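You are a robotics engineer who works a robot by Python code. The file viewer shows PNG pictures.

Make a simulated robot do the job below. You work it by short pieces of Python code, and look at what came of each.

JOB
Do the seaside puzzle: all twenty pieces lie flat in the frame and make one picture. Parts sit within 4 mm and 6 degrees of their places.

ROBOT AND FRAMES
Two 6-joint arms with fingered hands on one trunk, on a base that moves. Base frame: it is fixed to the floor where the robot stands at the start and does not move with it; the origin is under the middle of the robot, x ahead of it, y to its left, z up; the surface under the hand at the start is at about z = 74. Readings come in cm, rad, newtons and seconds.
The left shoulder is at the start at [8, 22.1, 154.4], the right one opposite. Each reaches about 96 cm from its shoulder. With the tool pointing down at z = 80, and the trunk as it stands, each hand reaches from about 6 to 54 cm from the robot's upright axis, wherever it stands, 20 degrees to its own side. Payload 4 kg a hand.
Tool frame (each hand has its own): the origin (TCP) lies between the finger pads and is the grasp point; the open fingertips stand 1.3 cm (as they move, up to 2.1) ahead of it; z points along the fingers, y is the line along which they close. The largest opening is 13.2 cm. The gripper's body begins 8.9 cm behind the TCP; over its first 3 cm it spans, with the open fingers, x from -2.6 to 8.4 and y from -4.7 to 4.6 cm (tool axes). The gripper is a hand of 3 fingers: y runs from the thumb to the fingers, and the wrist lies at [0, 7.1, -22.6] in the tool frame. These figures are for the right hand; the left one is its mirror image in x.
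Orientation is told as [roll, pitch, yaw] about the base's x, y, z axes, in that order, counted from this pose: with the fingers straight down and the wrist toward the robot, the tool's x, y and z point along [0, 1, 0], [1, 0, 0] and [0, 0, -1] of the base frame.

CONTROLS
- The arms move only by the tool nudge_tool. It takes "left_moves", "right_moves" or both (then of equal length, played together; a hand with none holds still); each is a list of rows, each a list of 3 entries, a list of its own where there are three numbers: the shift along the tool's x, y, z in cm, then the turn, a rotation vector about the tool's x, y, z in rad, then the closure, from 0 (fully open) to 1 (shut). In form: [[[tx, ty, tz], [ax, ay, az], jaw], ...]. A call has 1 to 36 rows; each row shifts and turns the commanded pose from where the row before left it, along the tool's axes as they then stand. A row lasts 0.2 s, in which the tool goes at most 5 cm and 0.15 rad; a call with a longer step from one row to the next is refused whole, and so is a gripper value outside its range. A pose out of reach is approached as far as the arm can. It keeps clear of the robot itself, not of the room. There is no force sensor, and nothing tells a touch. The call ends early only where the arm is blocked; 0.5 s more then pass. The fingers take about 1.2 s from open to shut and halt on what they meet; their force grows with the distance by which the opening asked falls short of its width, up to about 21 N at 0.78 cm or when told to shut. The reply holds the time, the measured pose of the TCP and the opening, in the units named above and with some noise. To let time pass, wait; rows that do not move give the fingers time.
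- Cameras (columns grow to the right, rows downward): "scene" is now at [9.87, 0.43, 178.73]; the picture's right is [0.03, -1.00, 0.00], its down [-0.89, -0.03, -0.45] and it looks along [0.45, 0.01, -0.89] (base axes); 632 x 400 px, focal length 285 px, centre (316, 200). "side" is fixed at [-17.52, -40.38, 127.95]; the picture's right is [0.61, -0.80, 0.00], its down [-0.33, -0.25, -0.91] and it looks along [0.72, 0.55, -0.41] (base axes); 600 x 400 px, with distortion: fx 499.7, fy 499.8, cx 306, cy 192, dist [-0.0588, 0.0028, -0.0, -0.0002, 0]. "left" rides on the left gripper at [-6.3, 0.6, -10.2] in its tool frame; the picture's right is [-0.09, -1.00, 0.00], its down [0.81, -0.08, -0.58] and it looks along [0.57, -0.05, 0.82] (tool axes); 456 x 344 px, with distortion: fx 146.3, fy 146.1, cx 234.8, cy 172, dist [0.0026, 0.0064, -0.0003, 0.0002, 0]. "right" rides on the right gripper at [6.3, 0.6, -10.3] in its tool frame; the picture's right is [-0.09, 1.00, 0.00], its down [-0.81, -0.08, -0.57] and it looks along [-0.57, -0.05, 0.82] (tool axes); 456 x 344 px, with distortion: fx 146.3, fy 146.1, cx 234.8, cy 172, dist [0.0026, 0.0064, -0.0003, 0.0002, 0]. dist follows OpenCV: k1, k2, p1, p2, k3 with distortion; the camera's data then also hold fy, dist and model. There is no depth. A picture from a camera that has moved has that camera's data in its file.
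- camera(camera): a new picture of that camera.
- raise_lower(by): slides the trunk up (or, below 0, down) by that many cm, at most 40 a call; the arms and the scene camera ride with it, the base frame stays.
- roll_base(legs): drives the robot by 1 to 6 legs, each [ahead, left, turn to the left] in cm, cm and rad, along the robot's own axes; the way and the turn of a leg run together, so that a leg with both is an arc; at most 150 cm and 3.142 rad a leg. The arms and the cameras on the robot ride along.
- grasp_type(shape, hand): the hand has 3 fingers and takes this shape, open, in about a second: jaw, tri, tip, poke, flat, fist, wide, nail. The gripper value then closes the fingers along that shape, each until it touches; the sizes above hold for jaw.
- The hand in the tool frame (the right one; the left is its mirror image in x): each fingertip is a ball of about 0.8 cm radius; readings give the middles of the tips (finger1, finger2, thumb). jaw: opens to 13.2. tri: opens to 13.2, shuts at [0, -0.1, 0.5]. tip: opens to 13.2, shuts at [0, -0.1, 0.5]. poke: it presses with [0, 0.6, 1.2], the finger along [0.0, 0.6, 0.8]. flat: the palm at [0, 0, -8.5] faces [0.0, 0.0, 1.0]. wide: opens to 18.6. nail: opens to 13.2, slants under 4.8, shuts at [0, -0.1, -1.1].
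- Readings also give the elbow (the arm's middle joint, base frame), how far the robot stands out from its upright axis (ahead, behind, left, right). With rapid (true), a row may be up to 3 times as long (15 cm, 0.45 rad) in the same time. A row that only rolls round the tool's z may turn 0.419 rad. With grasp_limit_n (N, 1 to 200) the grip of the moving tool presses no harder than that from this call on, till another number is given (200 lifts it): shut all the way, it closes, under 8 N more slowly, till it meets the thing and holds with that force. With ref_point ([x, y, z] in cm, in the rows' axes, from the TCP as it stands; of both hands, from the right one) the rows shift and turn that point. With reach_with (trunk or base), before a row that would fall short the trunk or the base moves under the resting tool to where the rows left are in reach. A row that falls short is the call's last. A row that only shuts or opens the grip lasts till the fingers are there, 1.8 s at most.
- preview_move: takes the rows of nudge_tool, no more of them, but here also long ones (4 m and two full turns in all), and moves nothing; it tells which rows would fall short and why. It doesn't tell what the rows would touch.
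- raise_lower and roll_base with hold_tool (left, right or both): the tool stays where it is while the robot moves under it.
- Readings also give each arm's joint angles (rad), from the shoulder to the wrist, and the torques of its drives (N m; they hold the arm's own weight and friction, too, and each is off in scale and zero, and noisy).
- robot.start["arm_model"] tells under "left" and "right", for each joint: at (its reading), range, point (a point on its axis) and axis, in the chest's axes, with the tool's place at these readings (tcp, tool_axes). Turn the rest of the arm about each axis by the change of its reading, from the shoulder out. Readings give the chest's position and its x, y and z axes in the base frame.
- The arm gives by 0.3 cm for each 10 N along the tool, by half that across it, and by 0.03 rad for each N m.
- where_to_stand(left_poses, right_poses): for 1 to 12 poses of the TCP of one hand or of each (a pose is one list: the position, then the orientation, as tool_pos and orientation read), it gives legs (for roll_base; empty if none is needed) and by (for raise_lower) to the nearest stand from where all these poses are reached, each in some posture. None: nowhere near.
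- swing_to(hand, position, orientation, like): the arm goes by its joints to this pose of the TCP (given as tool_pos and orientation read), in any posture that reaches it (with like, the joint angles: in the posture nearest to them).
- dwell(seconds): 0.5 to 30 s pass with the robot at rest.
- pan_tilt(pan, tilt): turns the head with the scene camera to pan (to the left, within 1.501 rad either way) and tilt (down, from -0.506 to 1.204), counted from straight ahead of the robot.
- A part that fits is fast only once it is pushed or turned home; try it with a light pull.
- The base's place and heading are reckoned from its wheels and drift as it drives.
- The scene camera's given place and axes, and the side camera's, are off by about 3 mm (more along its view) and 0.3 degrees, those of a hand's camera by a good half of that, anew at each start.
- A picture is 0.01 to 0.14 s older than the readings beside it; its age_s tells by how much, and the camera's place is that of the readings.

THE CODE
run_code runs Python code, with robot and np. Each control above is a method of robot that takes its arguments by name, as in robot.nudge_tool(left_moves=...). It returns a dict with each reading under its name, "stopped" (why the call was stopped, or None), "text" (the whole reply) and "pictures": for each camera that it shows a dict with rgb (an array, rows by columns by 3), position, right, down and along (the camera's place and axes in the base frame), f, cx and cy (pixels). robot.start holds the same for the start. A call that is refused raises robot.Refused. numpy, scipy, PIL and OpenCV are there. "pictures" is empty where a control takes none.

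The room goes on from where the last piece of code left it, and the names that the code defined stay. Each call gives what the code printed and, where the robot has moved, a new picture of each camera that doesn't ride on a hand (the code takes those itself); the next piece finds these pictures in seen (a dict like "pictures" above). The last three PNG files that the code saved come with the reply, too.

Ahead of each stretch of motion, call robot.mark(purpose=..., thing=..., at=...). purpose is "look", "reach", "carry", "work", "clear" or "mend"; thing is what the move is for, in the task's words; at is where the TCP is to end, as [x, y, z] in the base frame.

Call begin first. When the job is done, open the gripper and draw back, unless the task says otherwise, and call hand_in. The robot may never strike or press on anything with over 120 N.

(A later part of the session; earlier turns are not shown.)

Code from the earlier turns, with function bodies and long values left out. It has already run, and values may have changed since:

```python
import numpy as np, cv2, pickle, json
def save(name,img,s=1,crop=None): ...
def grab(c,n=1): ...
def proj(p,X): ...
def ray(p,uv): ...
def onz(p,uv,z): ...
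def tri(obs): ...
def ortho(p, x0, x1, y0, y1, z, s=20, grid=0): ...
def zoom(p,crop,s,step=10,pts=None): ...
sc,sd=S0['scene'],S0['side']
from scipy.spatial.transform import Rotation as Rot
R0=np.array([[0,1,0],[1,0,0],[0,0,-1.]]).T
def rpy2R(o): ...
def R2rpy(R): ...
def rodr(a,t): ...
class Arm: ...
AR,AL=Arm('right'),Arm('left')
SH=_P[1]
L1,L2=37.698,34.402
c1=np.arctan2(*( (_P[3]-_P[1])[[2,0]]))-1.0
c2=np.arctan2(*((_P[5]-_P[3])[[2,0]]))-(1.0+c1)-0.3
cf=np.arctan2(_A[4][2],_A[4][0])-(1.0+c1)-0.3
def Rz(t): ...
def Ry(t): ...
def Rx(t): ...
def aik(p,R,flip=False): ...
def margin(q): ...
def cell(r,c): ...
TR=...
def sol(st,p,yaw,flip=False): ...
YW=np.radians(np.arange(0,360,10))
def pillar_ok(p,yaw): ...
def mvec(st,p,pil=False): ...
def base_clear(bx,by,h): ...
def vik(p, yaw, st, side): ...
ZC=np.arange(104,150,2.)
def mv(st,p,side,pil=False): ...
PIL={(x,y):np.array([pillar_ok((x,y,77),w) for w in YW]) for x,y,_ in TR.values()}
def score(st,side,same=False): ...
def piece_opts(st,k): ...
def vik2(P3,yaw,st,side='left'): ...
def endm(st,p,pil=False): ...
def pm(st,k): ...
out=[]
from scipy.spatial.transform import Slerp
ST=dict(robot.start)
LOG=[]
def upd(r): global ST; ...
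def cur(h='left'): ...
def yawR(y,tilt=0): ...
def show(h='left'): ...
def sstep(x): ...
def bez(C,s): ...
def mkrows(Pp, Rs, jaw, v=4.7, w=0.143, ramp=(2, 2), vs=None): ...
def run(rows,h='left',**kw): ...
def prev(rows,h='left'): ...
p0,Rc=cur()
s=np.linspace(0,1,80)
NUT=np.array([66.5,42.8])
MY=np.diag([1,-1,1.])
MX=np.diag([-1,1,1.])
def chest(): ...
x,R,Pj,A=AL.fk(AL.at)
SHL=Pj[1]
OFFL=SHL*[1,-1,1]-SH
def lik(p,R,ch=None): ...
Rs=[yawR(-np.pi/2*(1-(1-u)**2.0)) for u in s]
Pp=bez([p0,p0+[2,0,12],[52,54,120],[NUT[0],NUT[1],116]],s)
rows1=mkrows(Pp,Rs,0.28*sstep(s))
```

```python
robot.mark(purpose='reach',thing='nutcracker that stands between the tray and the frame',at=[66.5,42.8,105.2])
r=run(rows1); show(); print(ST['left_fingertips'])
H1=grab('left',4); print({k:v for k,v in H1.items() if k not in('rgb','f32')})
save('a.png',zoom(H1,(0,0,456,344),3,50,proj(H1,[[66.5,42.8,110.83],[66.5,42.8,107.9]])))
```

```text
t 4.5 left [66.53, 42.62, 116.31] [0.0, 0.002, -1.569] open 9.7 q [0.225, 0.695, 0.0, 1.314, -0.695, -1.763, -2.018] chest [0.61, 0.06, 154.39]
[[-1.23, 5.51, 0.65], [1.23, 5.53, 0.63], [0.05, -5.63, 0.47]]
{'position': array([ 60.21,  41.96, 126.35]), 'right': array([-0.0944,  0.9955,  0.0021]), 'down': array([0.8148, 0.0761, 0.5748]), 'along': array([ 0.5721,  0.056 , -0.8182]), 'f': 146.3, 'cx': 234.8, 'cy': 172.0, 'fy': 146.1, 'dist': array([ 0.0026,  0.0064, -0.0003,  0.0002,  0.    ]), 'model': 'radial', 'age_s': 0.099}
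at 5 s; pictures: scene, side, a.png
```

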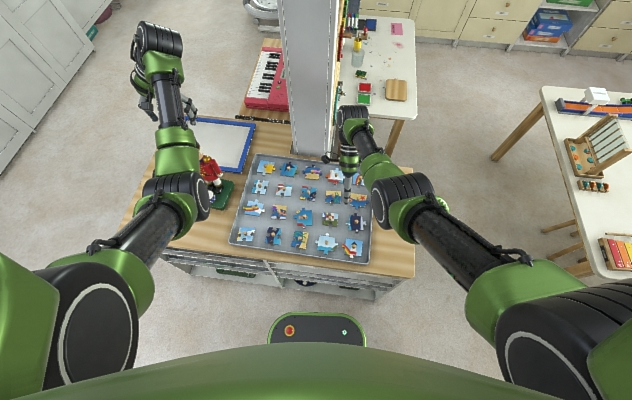

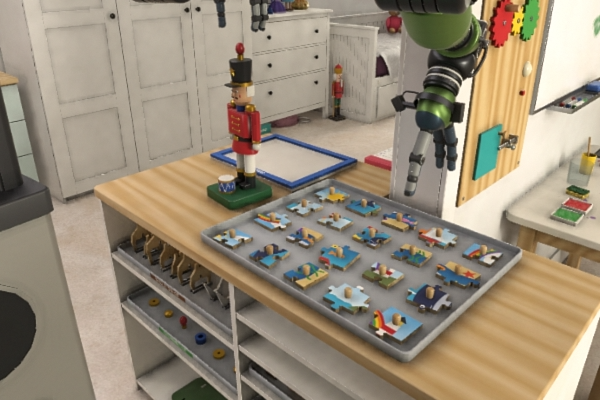

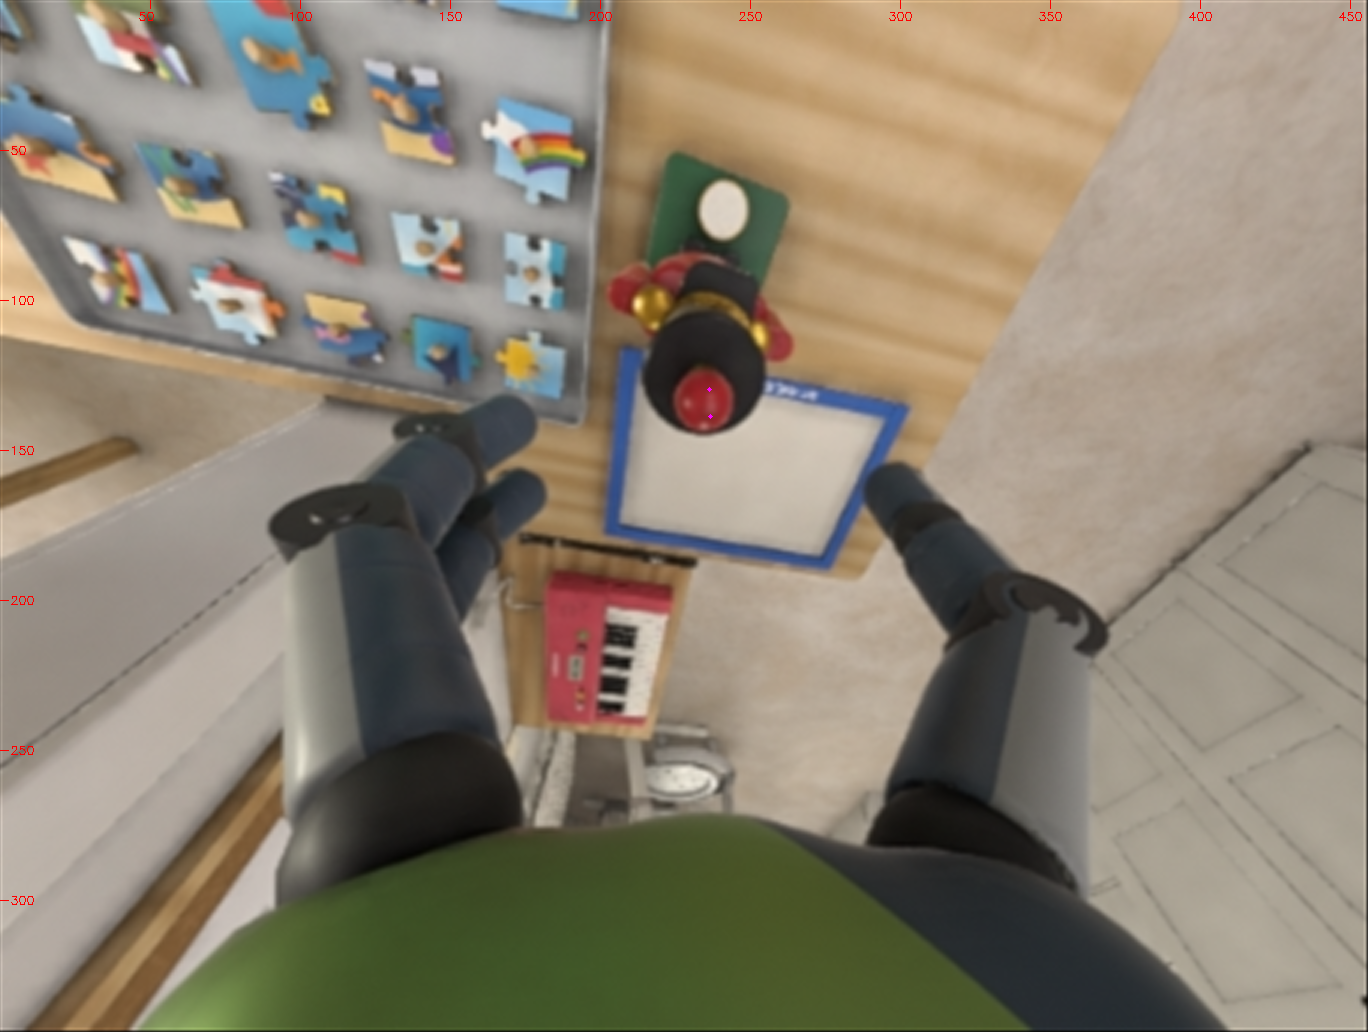

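```python
print(tri([(H1,(234.7,133)),(sd,(239.6,48.2))]), onz(H1,[(234.7,133)],110.9), onz(H1,[(234.8,124.0)],108.0))
print(onz(H1,[(214.3,124),(255.3,124)],108.0))
print('base',onz(H1,[(224,50),(264,66),(215,85),(256,92)],76.3).round(1))
print('table left edge',onz(H1,[(393,0),(350,85),(308,156),(287,193)],74).round(1))
save('a.png',ortho(H1,40,110,-25,85,75.2,13,5))
```

```text
(array([ 65.99301131,  42.40160776, 110.89215287]), [array([-1.17,  1.14]), array([-0.76,  0.19])]) [[ 65.85147046  42.51658615 110.9       ]] [[ 65.76061167  42.52480643 108.        ]]
[[ 66.00009883  39.98469229 108.        ]
 [ 65.52218218  45.06614213 108.        ]]
base [[56.4 38.9 76.3]
 [58.8 50.  76.3]
 [64.6 36.6 76.3]
 [65.2 49.  76.3]]
table left edge [[ 44.3  77.8  74. ]
 [ 61.   77.6  74. ]
 [ 86.1  74.4  74. ]
 [106.9  72.   74. ]]
at 5 s; pictures: a.png
```

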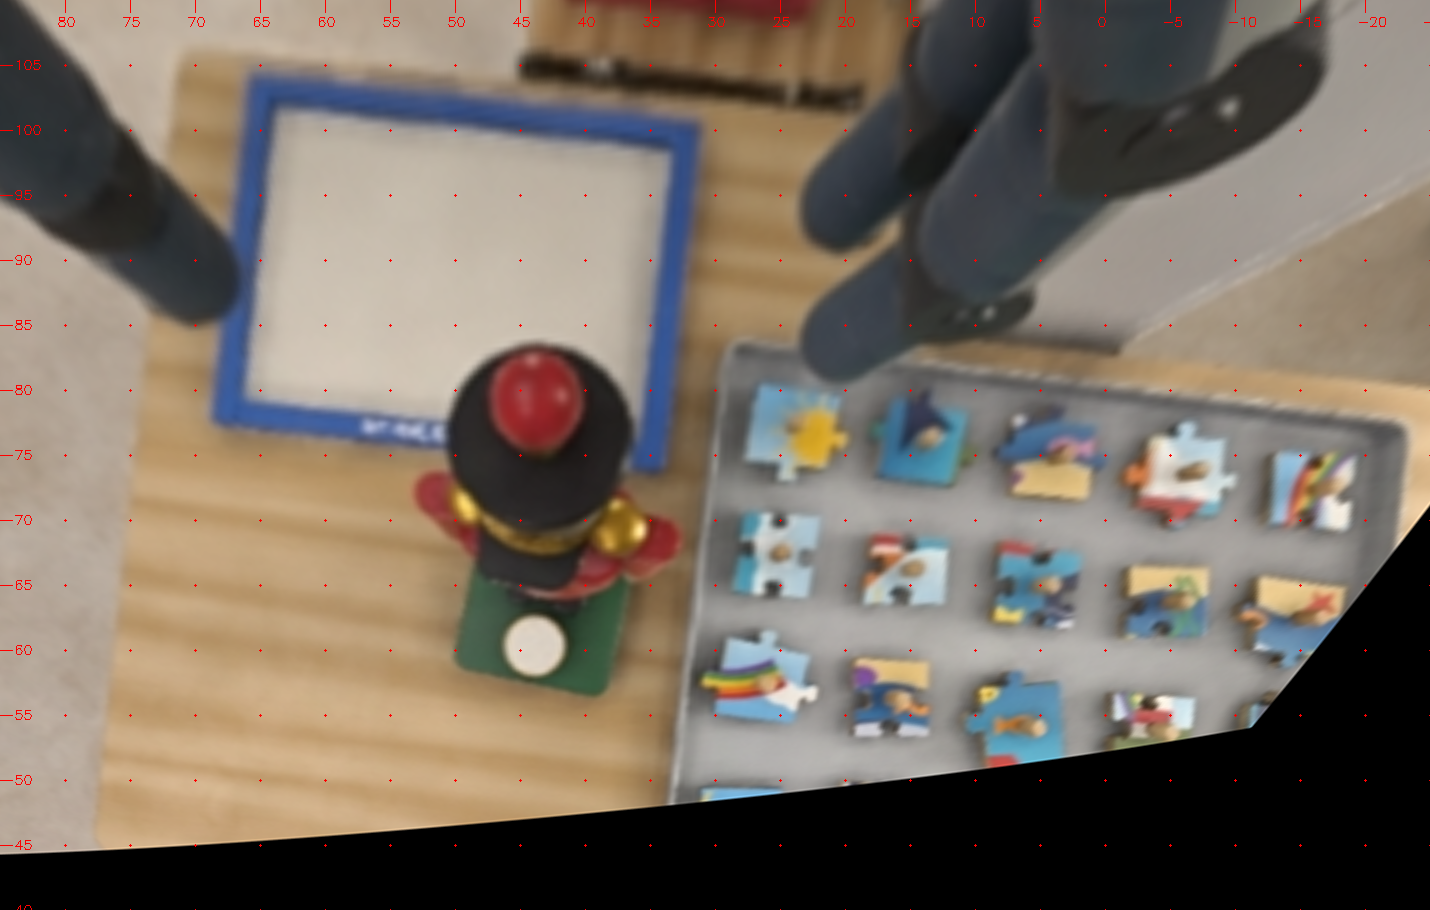

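```python
def line(p1,R1=None,jaw=0,j0=None,v=4.7,ramp=(2,2),h='left',start=None,w=0.143):
    p0,Rc=cur(h) if start is None else start; s=np.linspace(0,1,40)
    R1=Rc if R1 is None else R1
    Rs=Slerp([0,1],Rot.from_matrix([Rc,R1]))(s).as_matrix()
    j0=jaw if j0 is None else j0
    return mkrows(p0+(np.array(p1)-p0)*s[:,None],Rs,j0+(jaw-j0)*s,v=v,ramp=ramp,w=w)
NUT=np.array([65.85,42.55])
rows=line([NUT[0],NUT[1],105.1],yawR(-np.pi/2),0.42,0.28,v=3.2,ramp=(1,2))
r=run(rows); show()
r=run([[[0,0,0],[0,0,0],1.0]],grasp_limit_n=18); show(); print(ST['left_fingertips'],ST['left_joint torques'])
NUT_GRIP=cur()
H2=grab('left',2); save('a.png',zoom(H2,(0,0,456,344),2,50))
```

```text
t 6.2 left [65.82, 42.43, 105.1] [0.0, 0.002, -1.569] open 7.75 q [0.225, 0.606, 0.0, 1.136, -0.679, -1.557, -1.85] chest [0.6, 0.06, 154.39]
t 8.7 left [65.82, 42.54, 104.9] [0.0, 0.0, -1.569] open 4.02 q [0.227, 0.606, 0.0, 1.136, -0.677, -1.557, -1.85] chest [0.64, 0.1, 154.38]
[[-1.09, 2.53, 0.5], [1.2, 2.82, 0.53], [-0.03, -2.98, 0.38]] [-0.38, 20.17, -0.24, 7.84, -0.59, 0.09, -0.02]
at 9 s; pictures: scene, side, a.png
```

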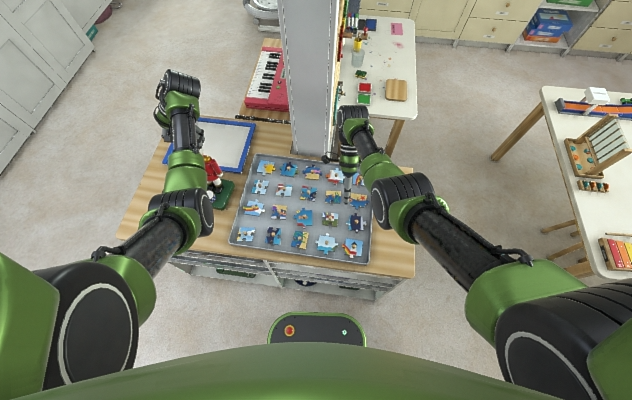

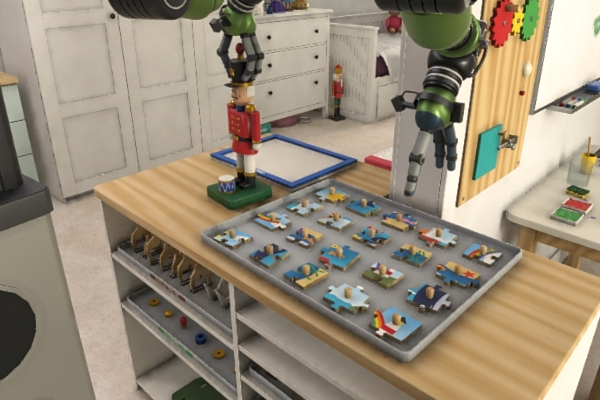

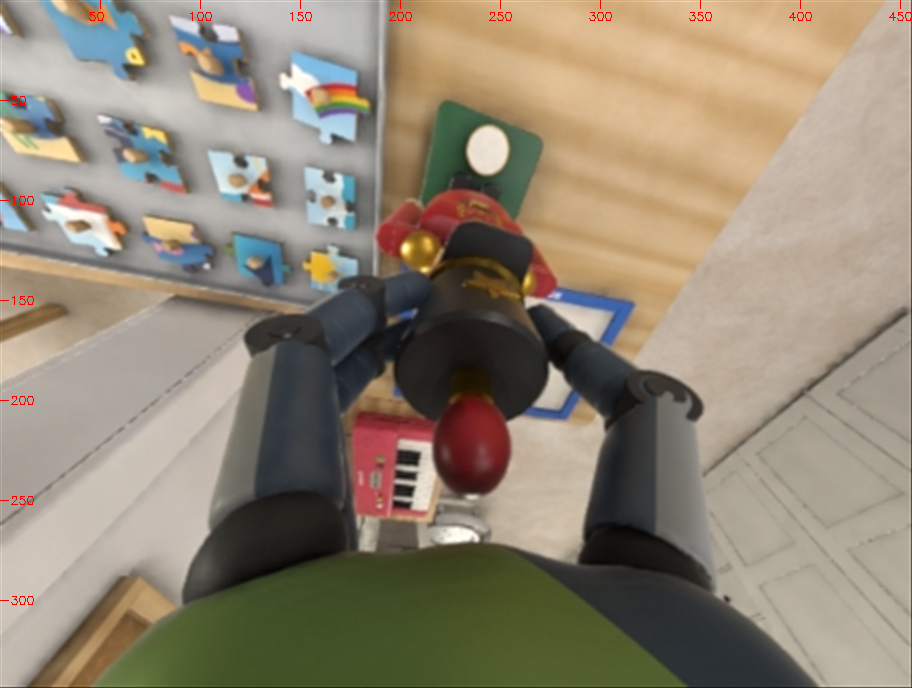

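```python
robot.mark(purpose='carry',thing='nutcracker, set aside on the free corner of the shelf top',at=[54,68.5,105.0])
p,Rc=cur()
r=run(line(p+[0,0.3,2.2],None,1.0,v=1.0,ramp=(1,1))); show(); print(ST['left_fingertips'],ST['left_joint torques'])
H3=grab('left',2); sd2=grab('side',2)
save('a.png',np.hstack([zoom(H2,(150,20,330,280),3,50),zoom(H3,(150,20,330,280),3,50)]))
save('b.png',np.hstack([zoom(sd,(190,20,290,220),5),zoom(sd2,(190,20,290,220),5)]))
```

```text
t 10.2 left [65.89, 42.8, 107.22] [-0.002, 0.0, -1.569] open 4.04 q [0.23, 0.611, 0.0, 1.196, -0.677, -1.606, -1.894] chest [0.84, 0.28, 154.51]
[[-1.13, 2.68, 0.56], [1.22, 2.91, 0.59], [0.06, -3.04, 0.39]] [-0.52, 27.44, -0.34, 13.34, -1.85, 0.55, 0.03]
at 10 s; pictures: scene, side, a.png, b.png
```

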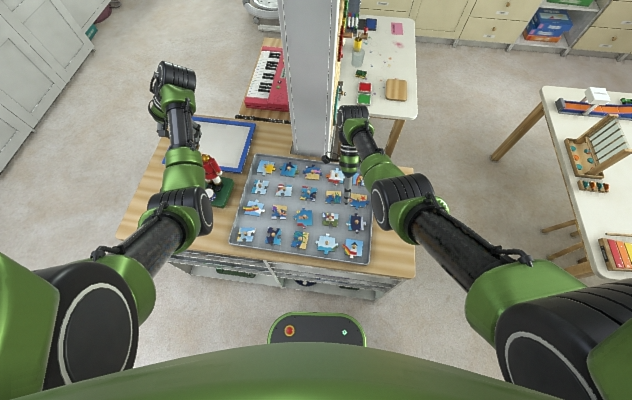

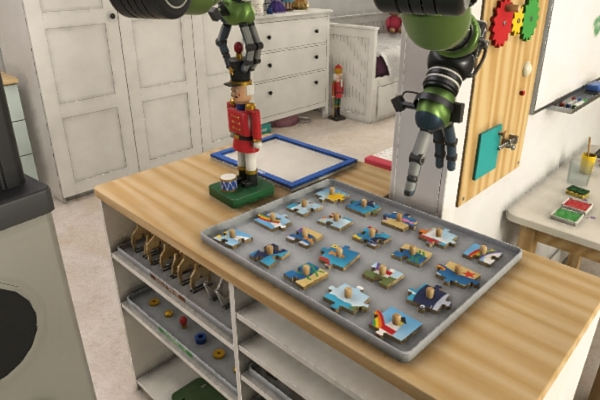

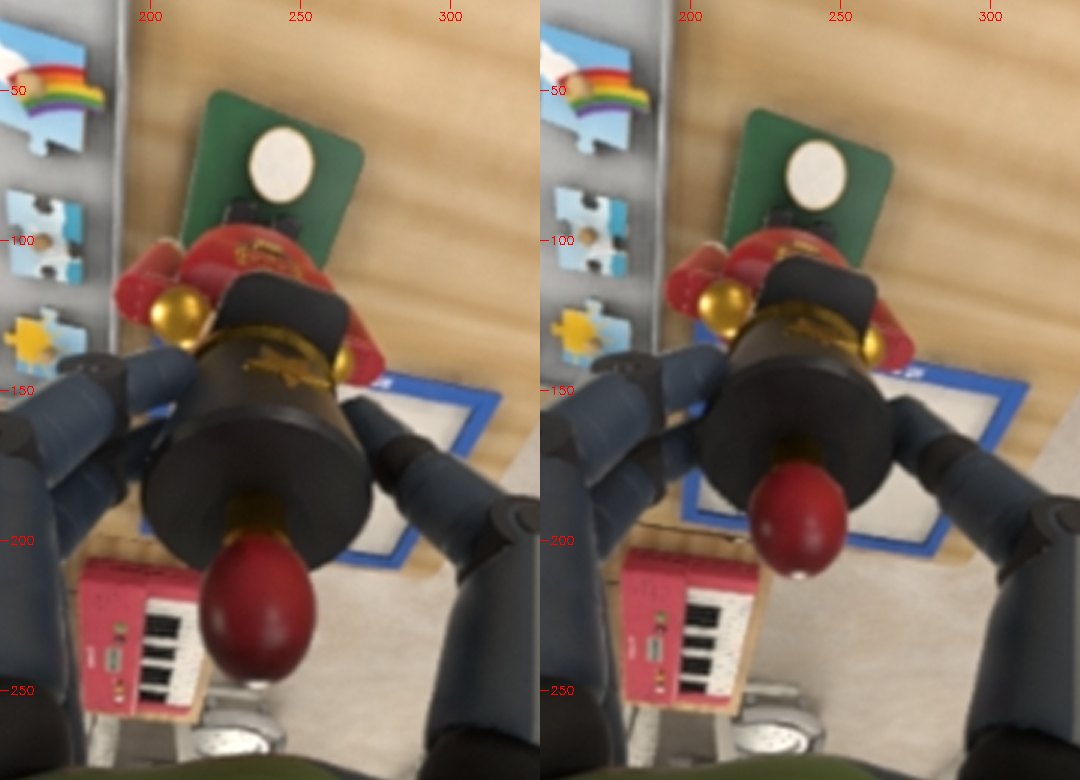

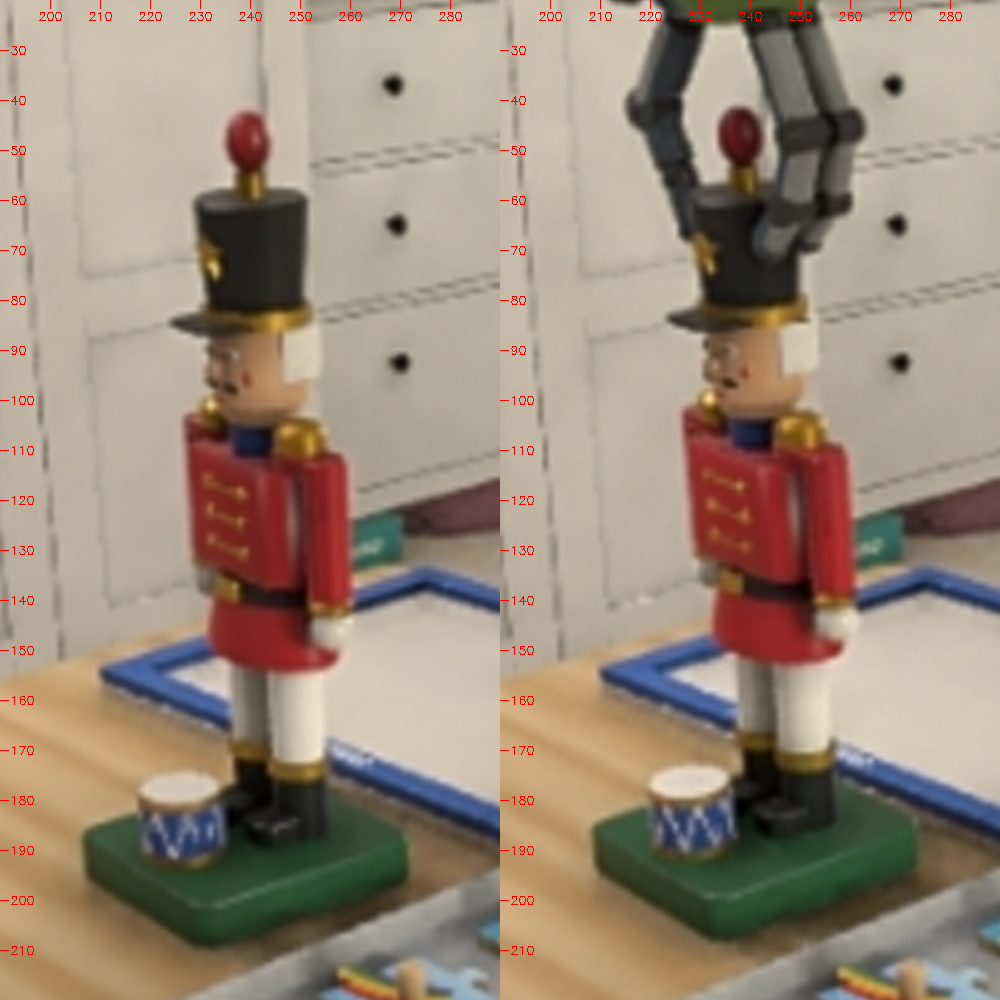

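```python
p,Rc=cur(); tips=[p+Rc@np.array(t) for t in ST['left_fingertips']]
print('tips in side view',proj(sd2,tips).round(1))
robot.mark(purpose='mend',thing='nutcracker slipping in the grip: stand it down and take it under the pompom',at=[65.9,42.5,109.8])
rows=line(p+[0,-0.2,-0.6],None,1.0,v=0.4,ramp=(0,1))+[[[0,0,0],[0,0,0],0.52]]
r=run(rows); show(); print(ST['left_fingertips'],ST['left_joint torques'])
H3=grab('left',2); sd3=grab('side',4)
save('a.png',zoom(H3,(150,20,330,280),4,10))
save('b.png',np.hstack([zoom(sd,(190,20,290,220),5),zoom(sd2,(190,20,290,220),5,pts=proj(sd2,tips)),zoom(sd3,(190,20,290,220),5)]))
```

```text
tips in side view [[243.2  69. ]
 [251.1  67.7]
 [229.   64.8]]
t 12.3 left [65.71, 42.65, 106.69] [0.0, 0.002, -1.569] open 6.33 q [0.229, 0.611, 0.0, 1.176, -0.679, -1.592, -1.88] chest [0.42, 0.1, 154.36]
[[-1.17, 3.91, 0.65], [1.25, 3.92, 0.52], [0.02, -4.12, 0.4]] [-0.35, 18.24, -0.21, 7.12, -0.59, 0.17, 0.03]
at 12 s; pictures: scene, side, a.png, b.png
```

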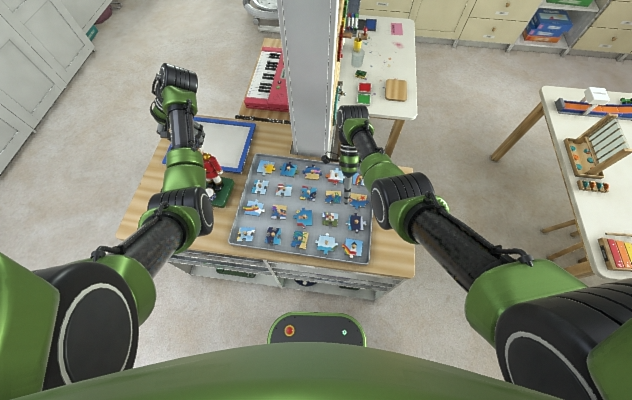

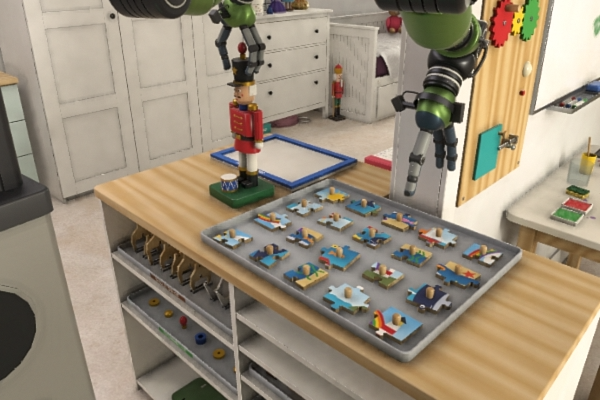

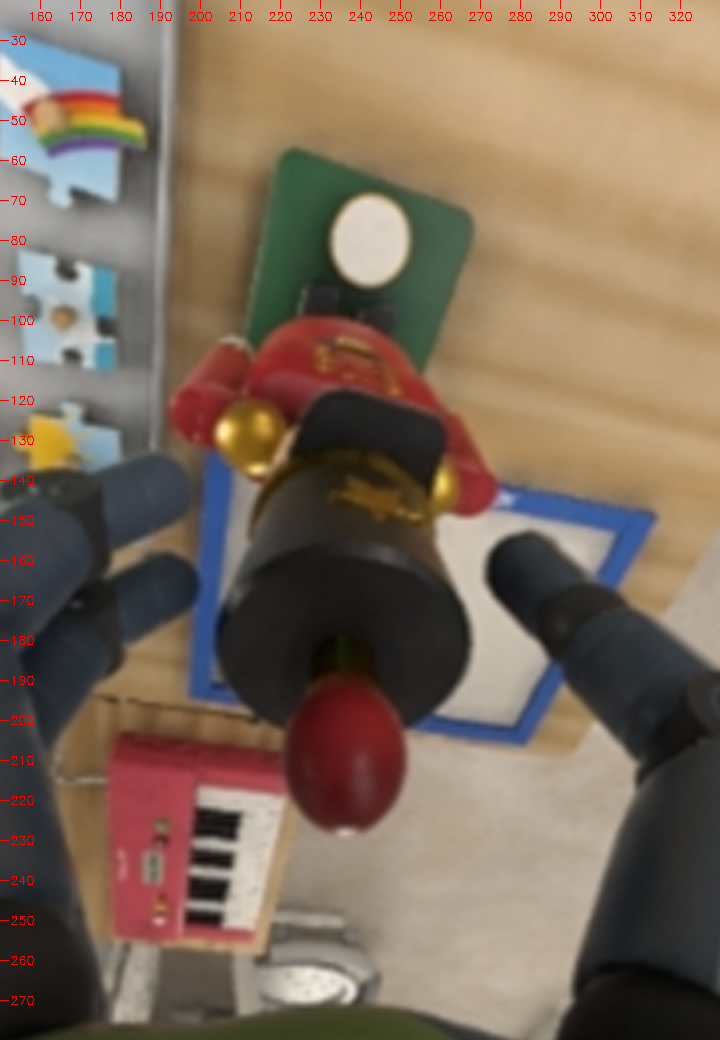

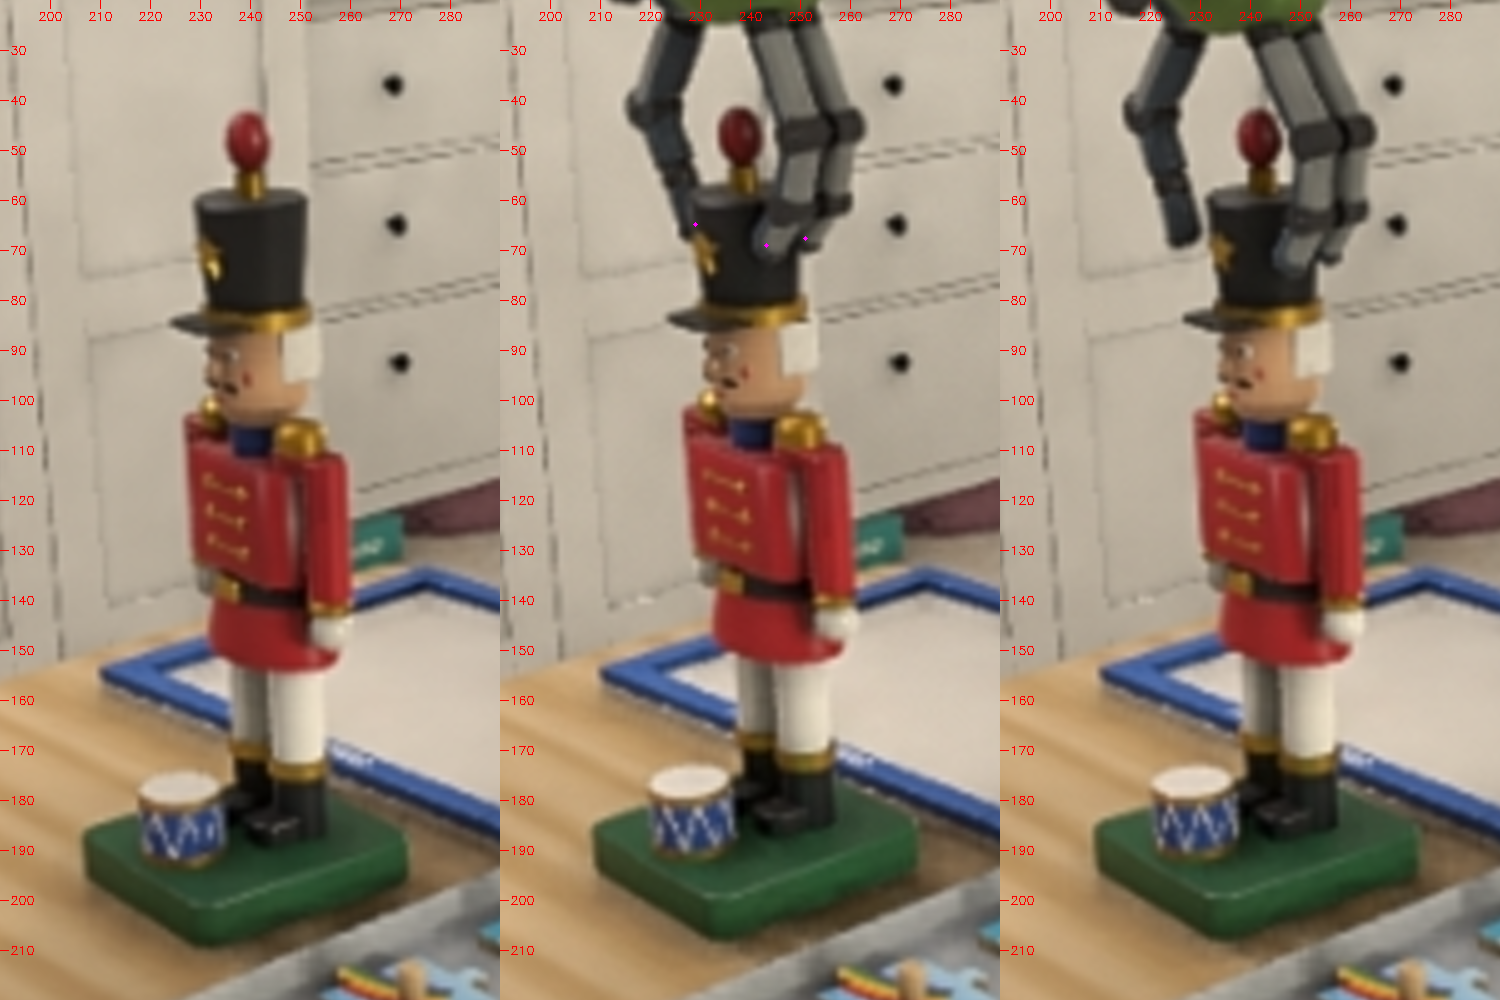

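```python
X,e=tri([(H3,(236.3,208.5)),(sd3,(241.8,47.7))]); print(X,e)
def ellfit(p,uv,z):
    Q=onz(p,uv,z)[:,:2]; A=np.c_[2*Q,np.ones(len(Q))]; c=np.linalg.lstsq(A,(Q**2).sum(1),rcond=None)[0]; return c[:2].round(2),np.sqrt(c[2]+c[0]**2+c[1]**2).round(2)
for z in (107.9,108.2): print(z,ellfit(H3,[(204.5,181),(267.5,181),(237,156.3),(215,164),(258,164),(212,196),(260,196)],z))
print(onz(H3,[(236.3,208.5)],110.9),onz(H3,[(236.3,228)],112.25))
```

```text
[ 66.88468273  42.56516396 110.78631847] [array([-1.8 ,  2.96]), array([-0.72,  0.63])]
107.9 (array([66.98, 42.71]), np.float64(2.48))
108.2 (array([66.73, 42.68]), np.float64(2.4))
[[ 66.46443247  42.63801913 110.9       ]] [[ 66.46650027  42.6218748  112.25      ]]
at 12 s; pictures: none, as the robot has not moved
```

```python
r=run(line([66.9,42.95,109.65],yawR(-np.pi/2),0.52,v=1.6,ramp=(1,1))+[[[0,0,0],[0,0,0],0.52]]+[[[0,0,0],[0,0,0],1.0]],grasp_limit_n=200); show(); print(ST['left_fingertips'],ST['left_joint torques'])
NUT_GRIP=cur()
H3=grab('left',2); sd4=grab('side',4)
save('a.png',zoom(H3,(150,20,330,280),4,10))
save('b.png',np.hstack([zoom(sd3,(210,20,280,100),9),zoom(sd4,(210,20,280,100),9)]))
```

```text
t 15.7 left [67.04, 42.81, 109.62] [-0.001, 0.002, -1.579] open 2.35 q [0.227, 0.663, 0.0, 1.171, -0.679, -1.623, -1.915] chest [0.44, 0.06, 154.36]
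[[-1.13, 1.75, 0.39], [1.19, 1.92, 0.39], [-0.02, -1.53, 0.16]] [-0.29, 18.73, -0.32, 7.56, -0.56, 0.17, 0.01]
at 16 s; pictures: scene, side, a.png, b.png
```

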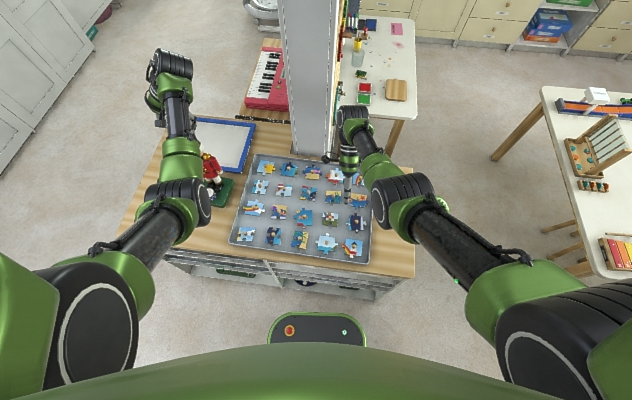

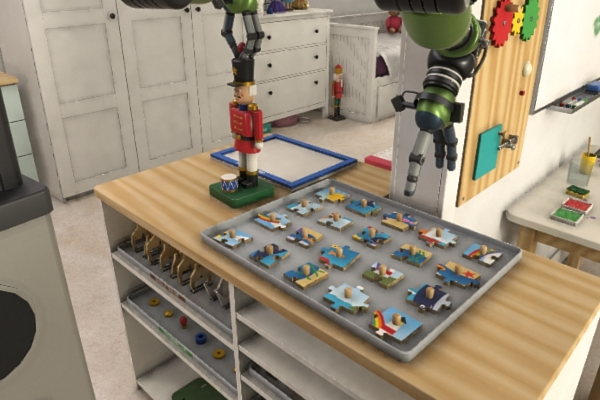

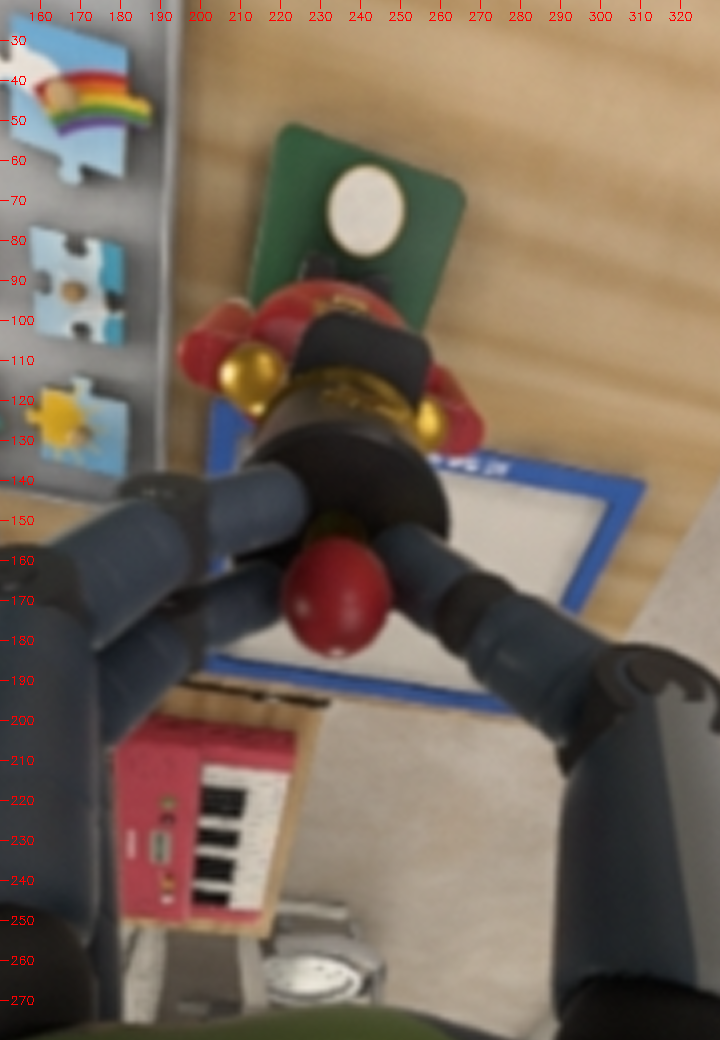

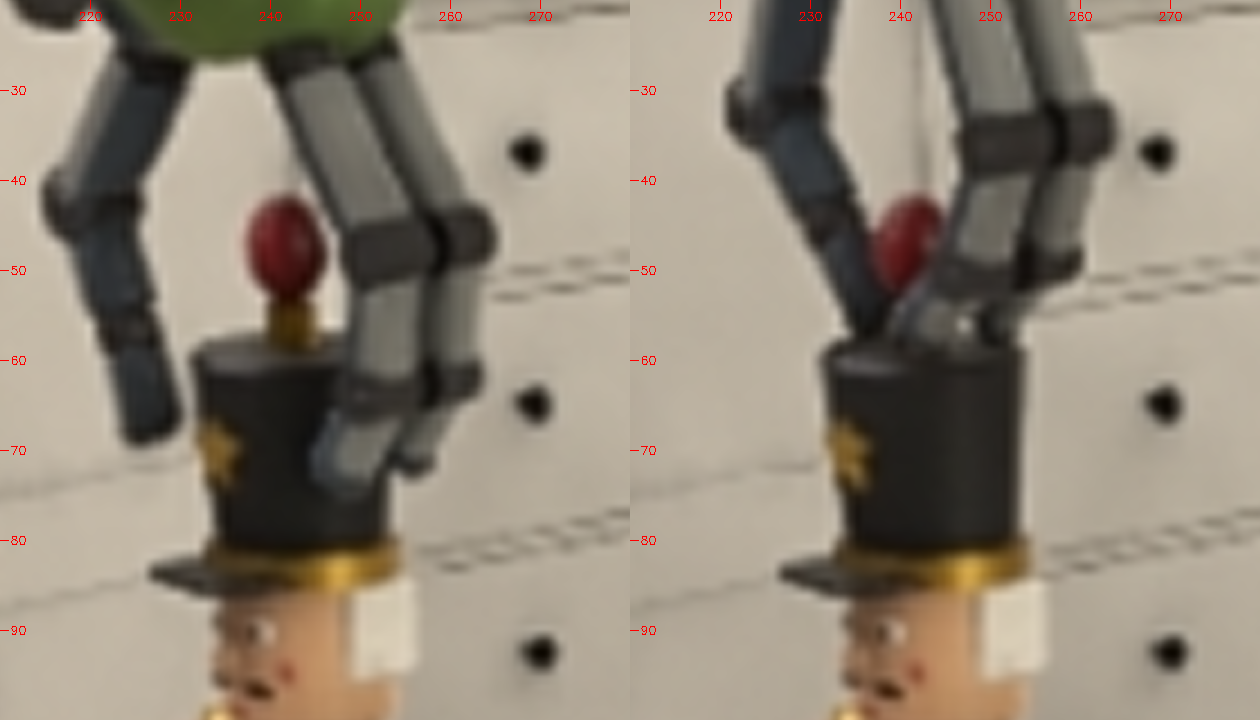

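```python
robot.mark(purpose='carry',thing='nutcracker, set aside on the free corner of the shelf top',at=[54.5,68.5,109.6])
r=run([[[0,0,-d],[0,0,0],1.0] for d in (0.15,0.25,0.3,0.3,0.2,0.1)]); show(); print(ST['left_fingertips'],ST['left_joint torques'])
H4=grab('left',2); sd5=grab('side',4)
save('a.png',np.hstack([zoom(H3,(150,20,330,280),3,50),zoom(H4,(150,20,330,280),3,50)]))
save('b.png',np.hstack([zoom(sd4,(190,20,290,220),5),zoom(sd5,(190,20,290,220),5)]))
```

```text
t 17.8 left [67.0, 42.91, 110.39] [-0.001, 0.0, -1.579] open 0.74 q [0.229, 0.66, 0.0, 1.201, -0.679, -1.642, -1.932] chest [0.79, 0.27, 154.4]
[[-1.24, 0.31, 0.29], [1.12, 0.83, 0.47], [-0.02, -1.33, 0.17]] [-0.35, 28.44, -0.28, 13.13, -1.76, 0.55, -0.05]
at 18 s; pictures: scene, side, a.png, b.png
```

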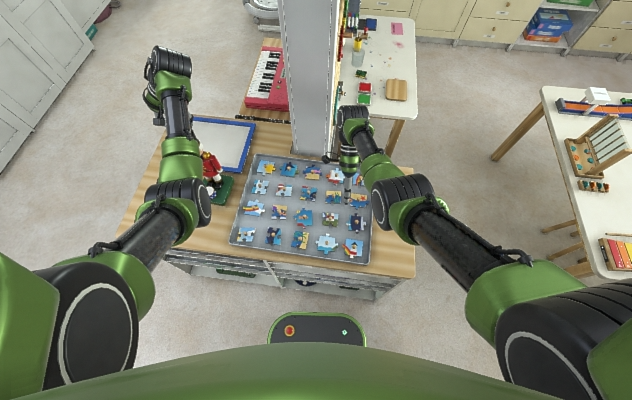

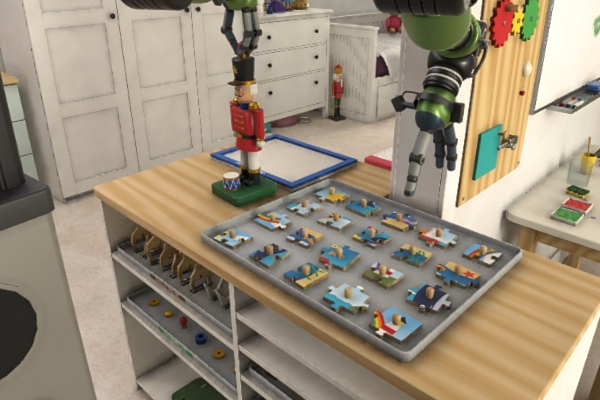

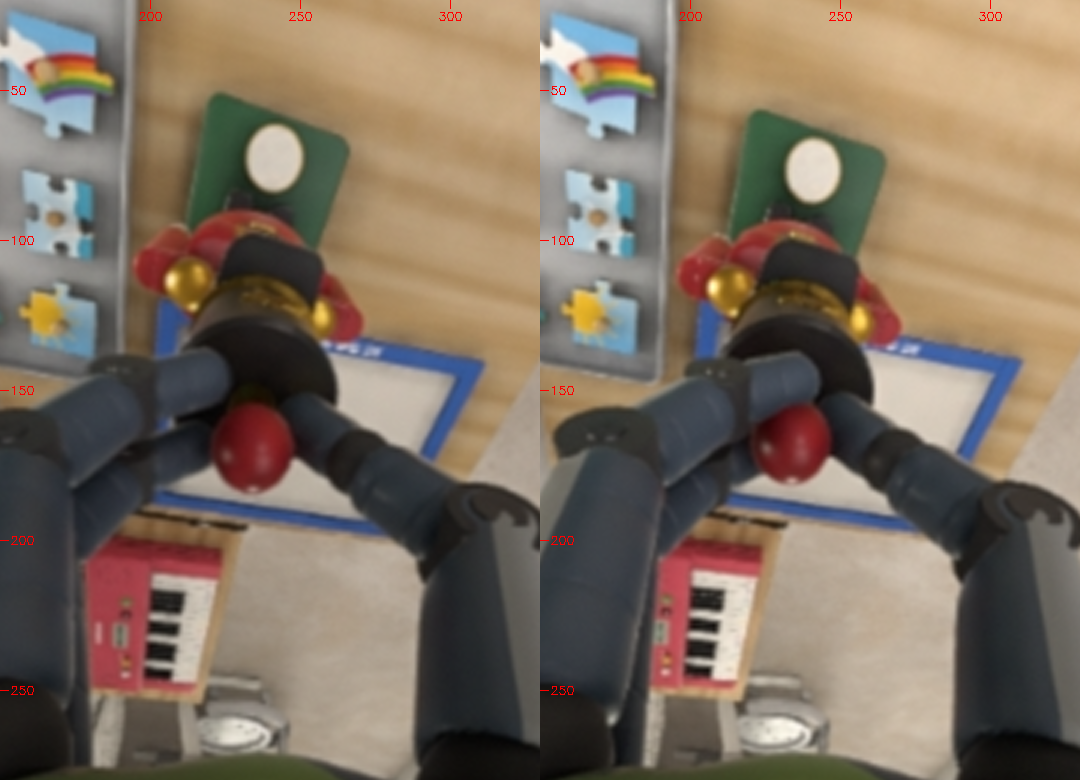

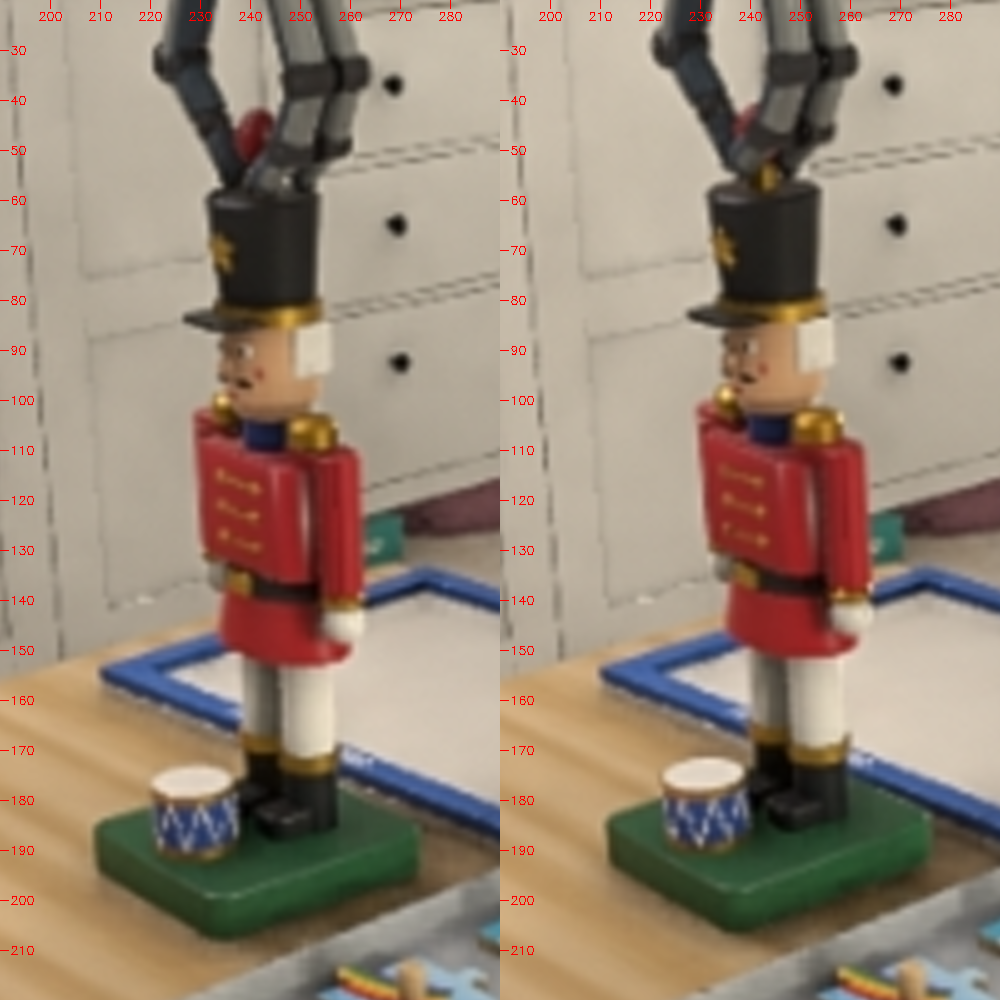

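```python
r=run([[[0,0,-d],[0,0,0],1.0] for d in (0.2,0.35,0.4,0.35,0.2)]); show(); print(ST['left_fingertips'],ST['left_joint torques'])
H5=grab('left',2); sd6=grab('side',4)
save('a.png',np.hstack([zoom(H4,(150,20,330,280),3,50),zoom(H5,(150,20,330,280),3,50)]))
save('b.png',np.hstack([zoom(sd5,(190,20,290,220),5),zoom(sd6,(190,20,290,220),5)]))
```

```text
t 19.9 left [66.93, 42.97, 112.4] [0.001, 0.0, -1.579] open 0.71 q [0.229, 0.672, 0.0, 1.246, -0.681, -1.686, -1.965] chest [0.8, 0.29, 154.4]
[[-1.24, 0.31, 0.29], [1.12, 0.83, 0.47], [-0.02, -1.33, 0.17]] [-0.49, 28.33, -0.14, 13.07, -1.82, 0.52, -0.07]
at 20 s; pictures: scene, side, a.png, b.png
```

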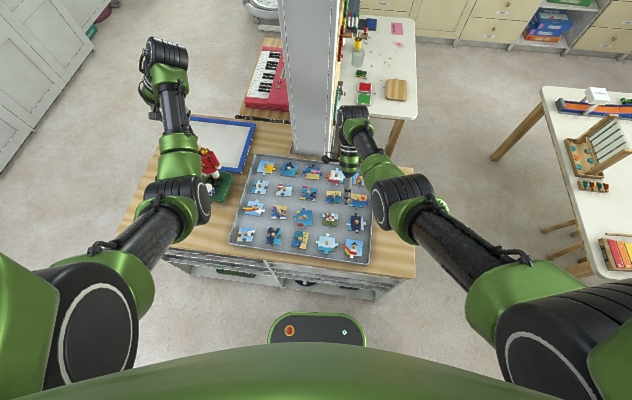

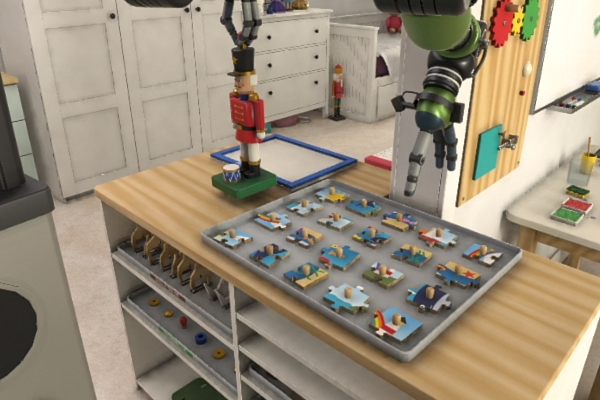

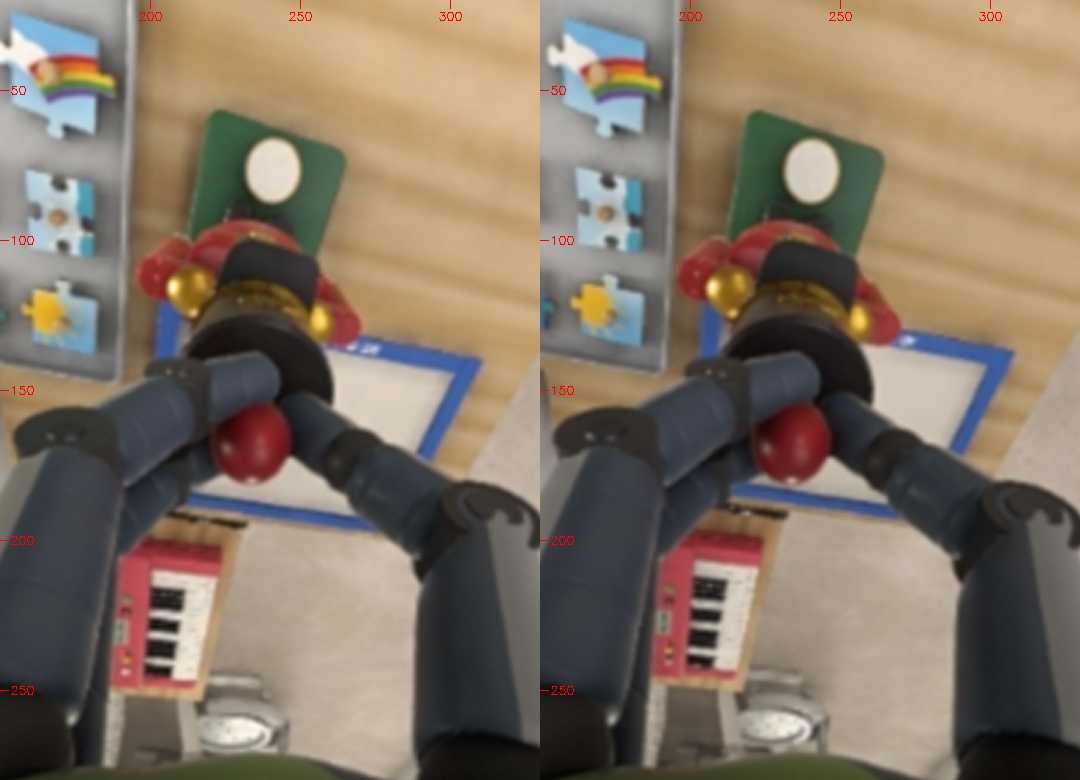

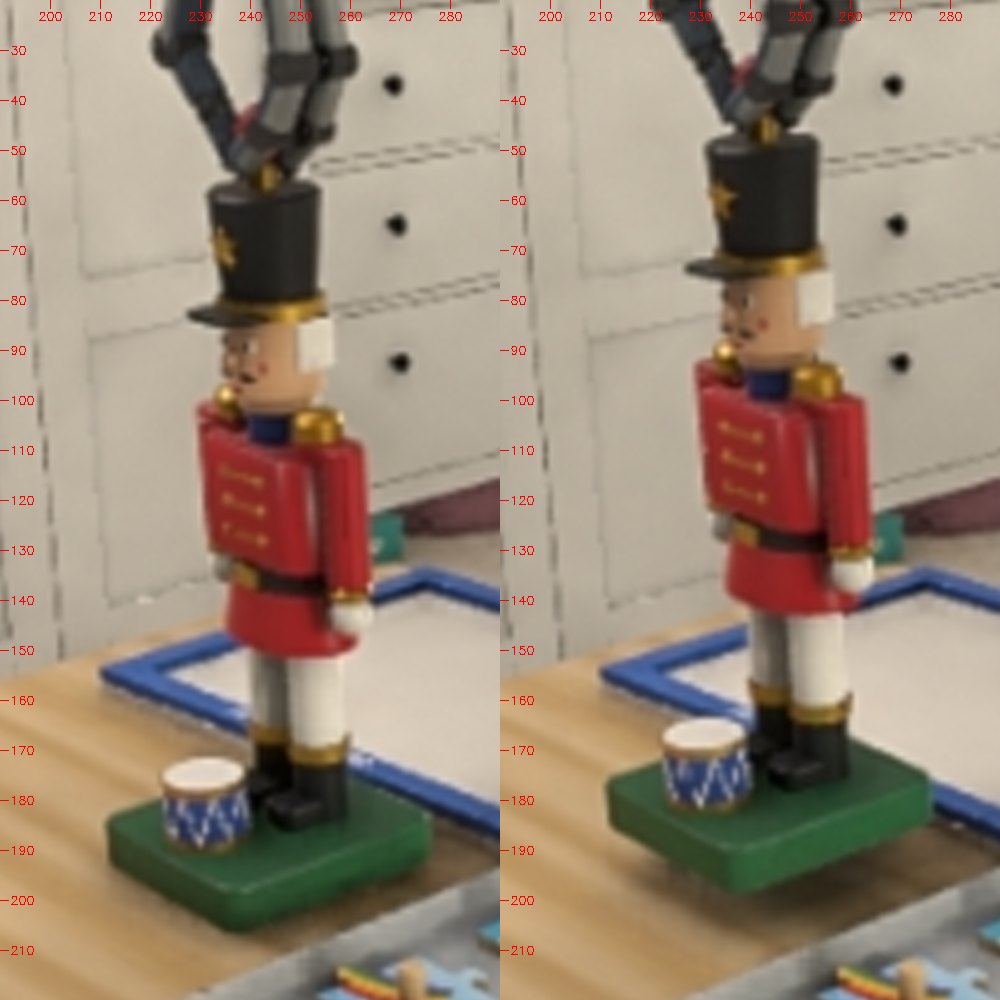

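```python
p,Rc=cur(); s=np.linspace(0,1,80)
dst=np.array([53.8,68.6,110.7])
Pp=bez([p,p+(dst-p)*[.5,.5,0],[dst[0],dst[1],p[2]+0.3],[dst[0],dst[1],p[2]+0.3],dst],s)
rows=mkrows(Pp,[Rc]*80,1.0,v=2.2,ramp=(5,7)); print(len(rows),prev(rows))
r=run(rows); show(); print(ST['left_fingertips'],ST['left_joint torques'])
H6=grab('left',2); sd7=grab('side',4)
save('a.png',zoom(H6,(100,0,380,280),3,50))
save('b.png',zoom(sd7,(70,20,290,230),5))
```

```text
20 every row is in reach
left fingertips at the last pose, as now bent (base frame): [[52.6, 68.1, 110.3], [55.0, 67.5, 110.2], [53.8, 69.7, 110.5]]
t 24.3 left [53.82, 68.54, 110.58] [-0.001, 0.0, -1.579] open 0.7 q [0.712, 0.653, 0.0, 1.227, -0.513, -1.395, -2.323] chest [0.68, 0.5, 154.34]
[[-1.24, 0.31, 0.29], [1.12, 0.83, 0.47], [-0.02, -1.33, 0.17]] [-0.05, 29.31, -0.19, 13.34, -1.47, 1.25, -0.01]
at 24 s; pictures: scene, side, a.png, b.png
```

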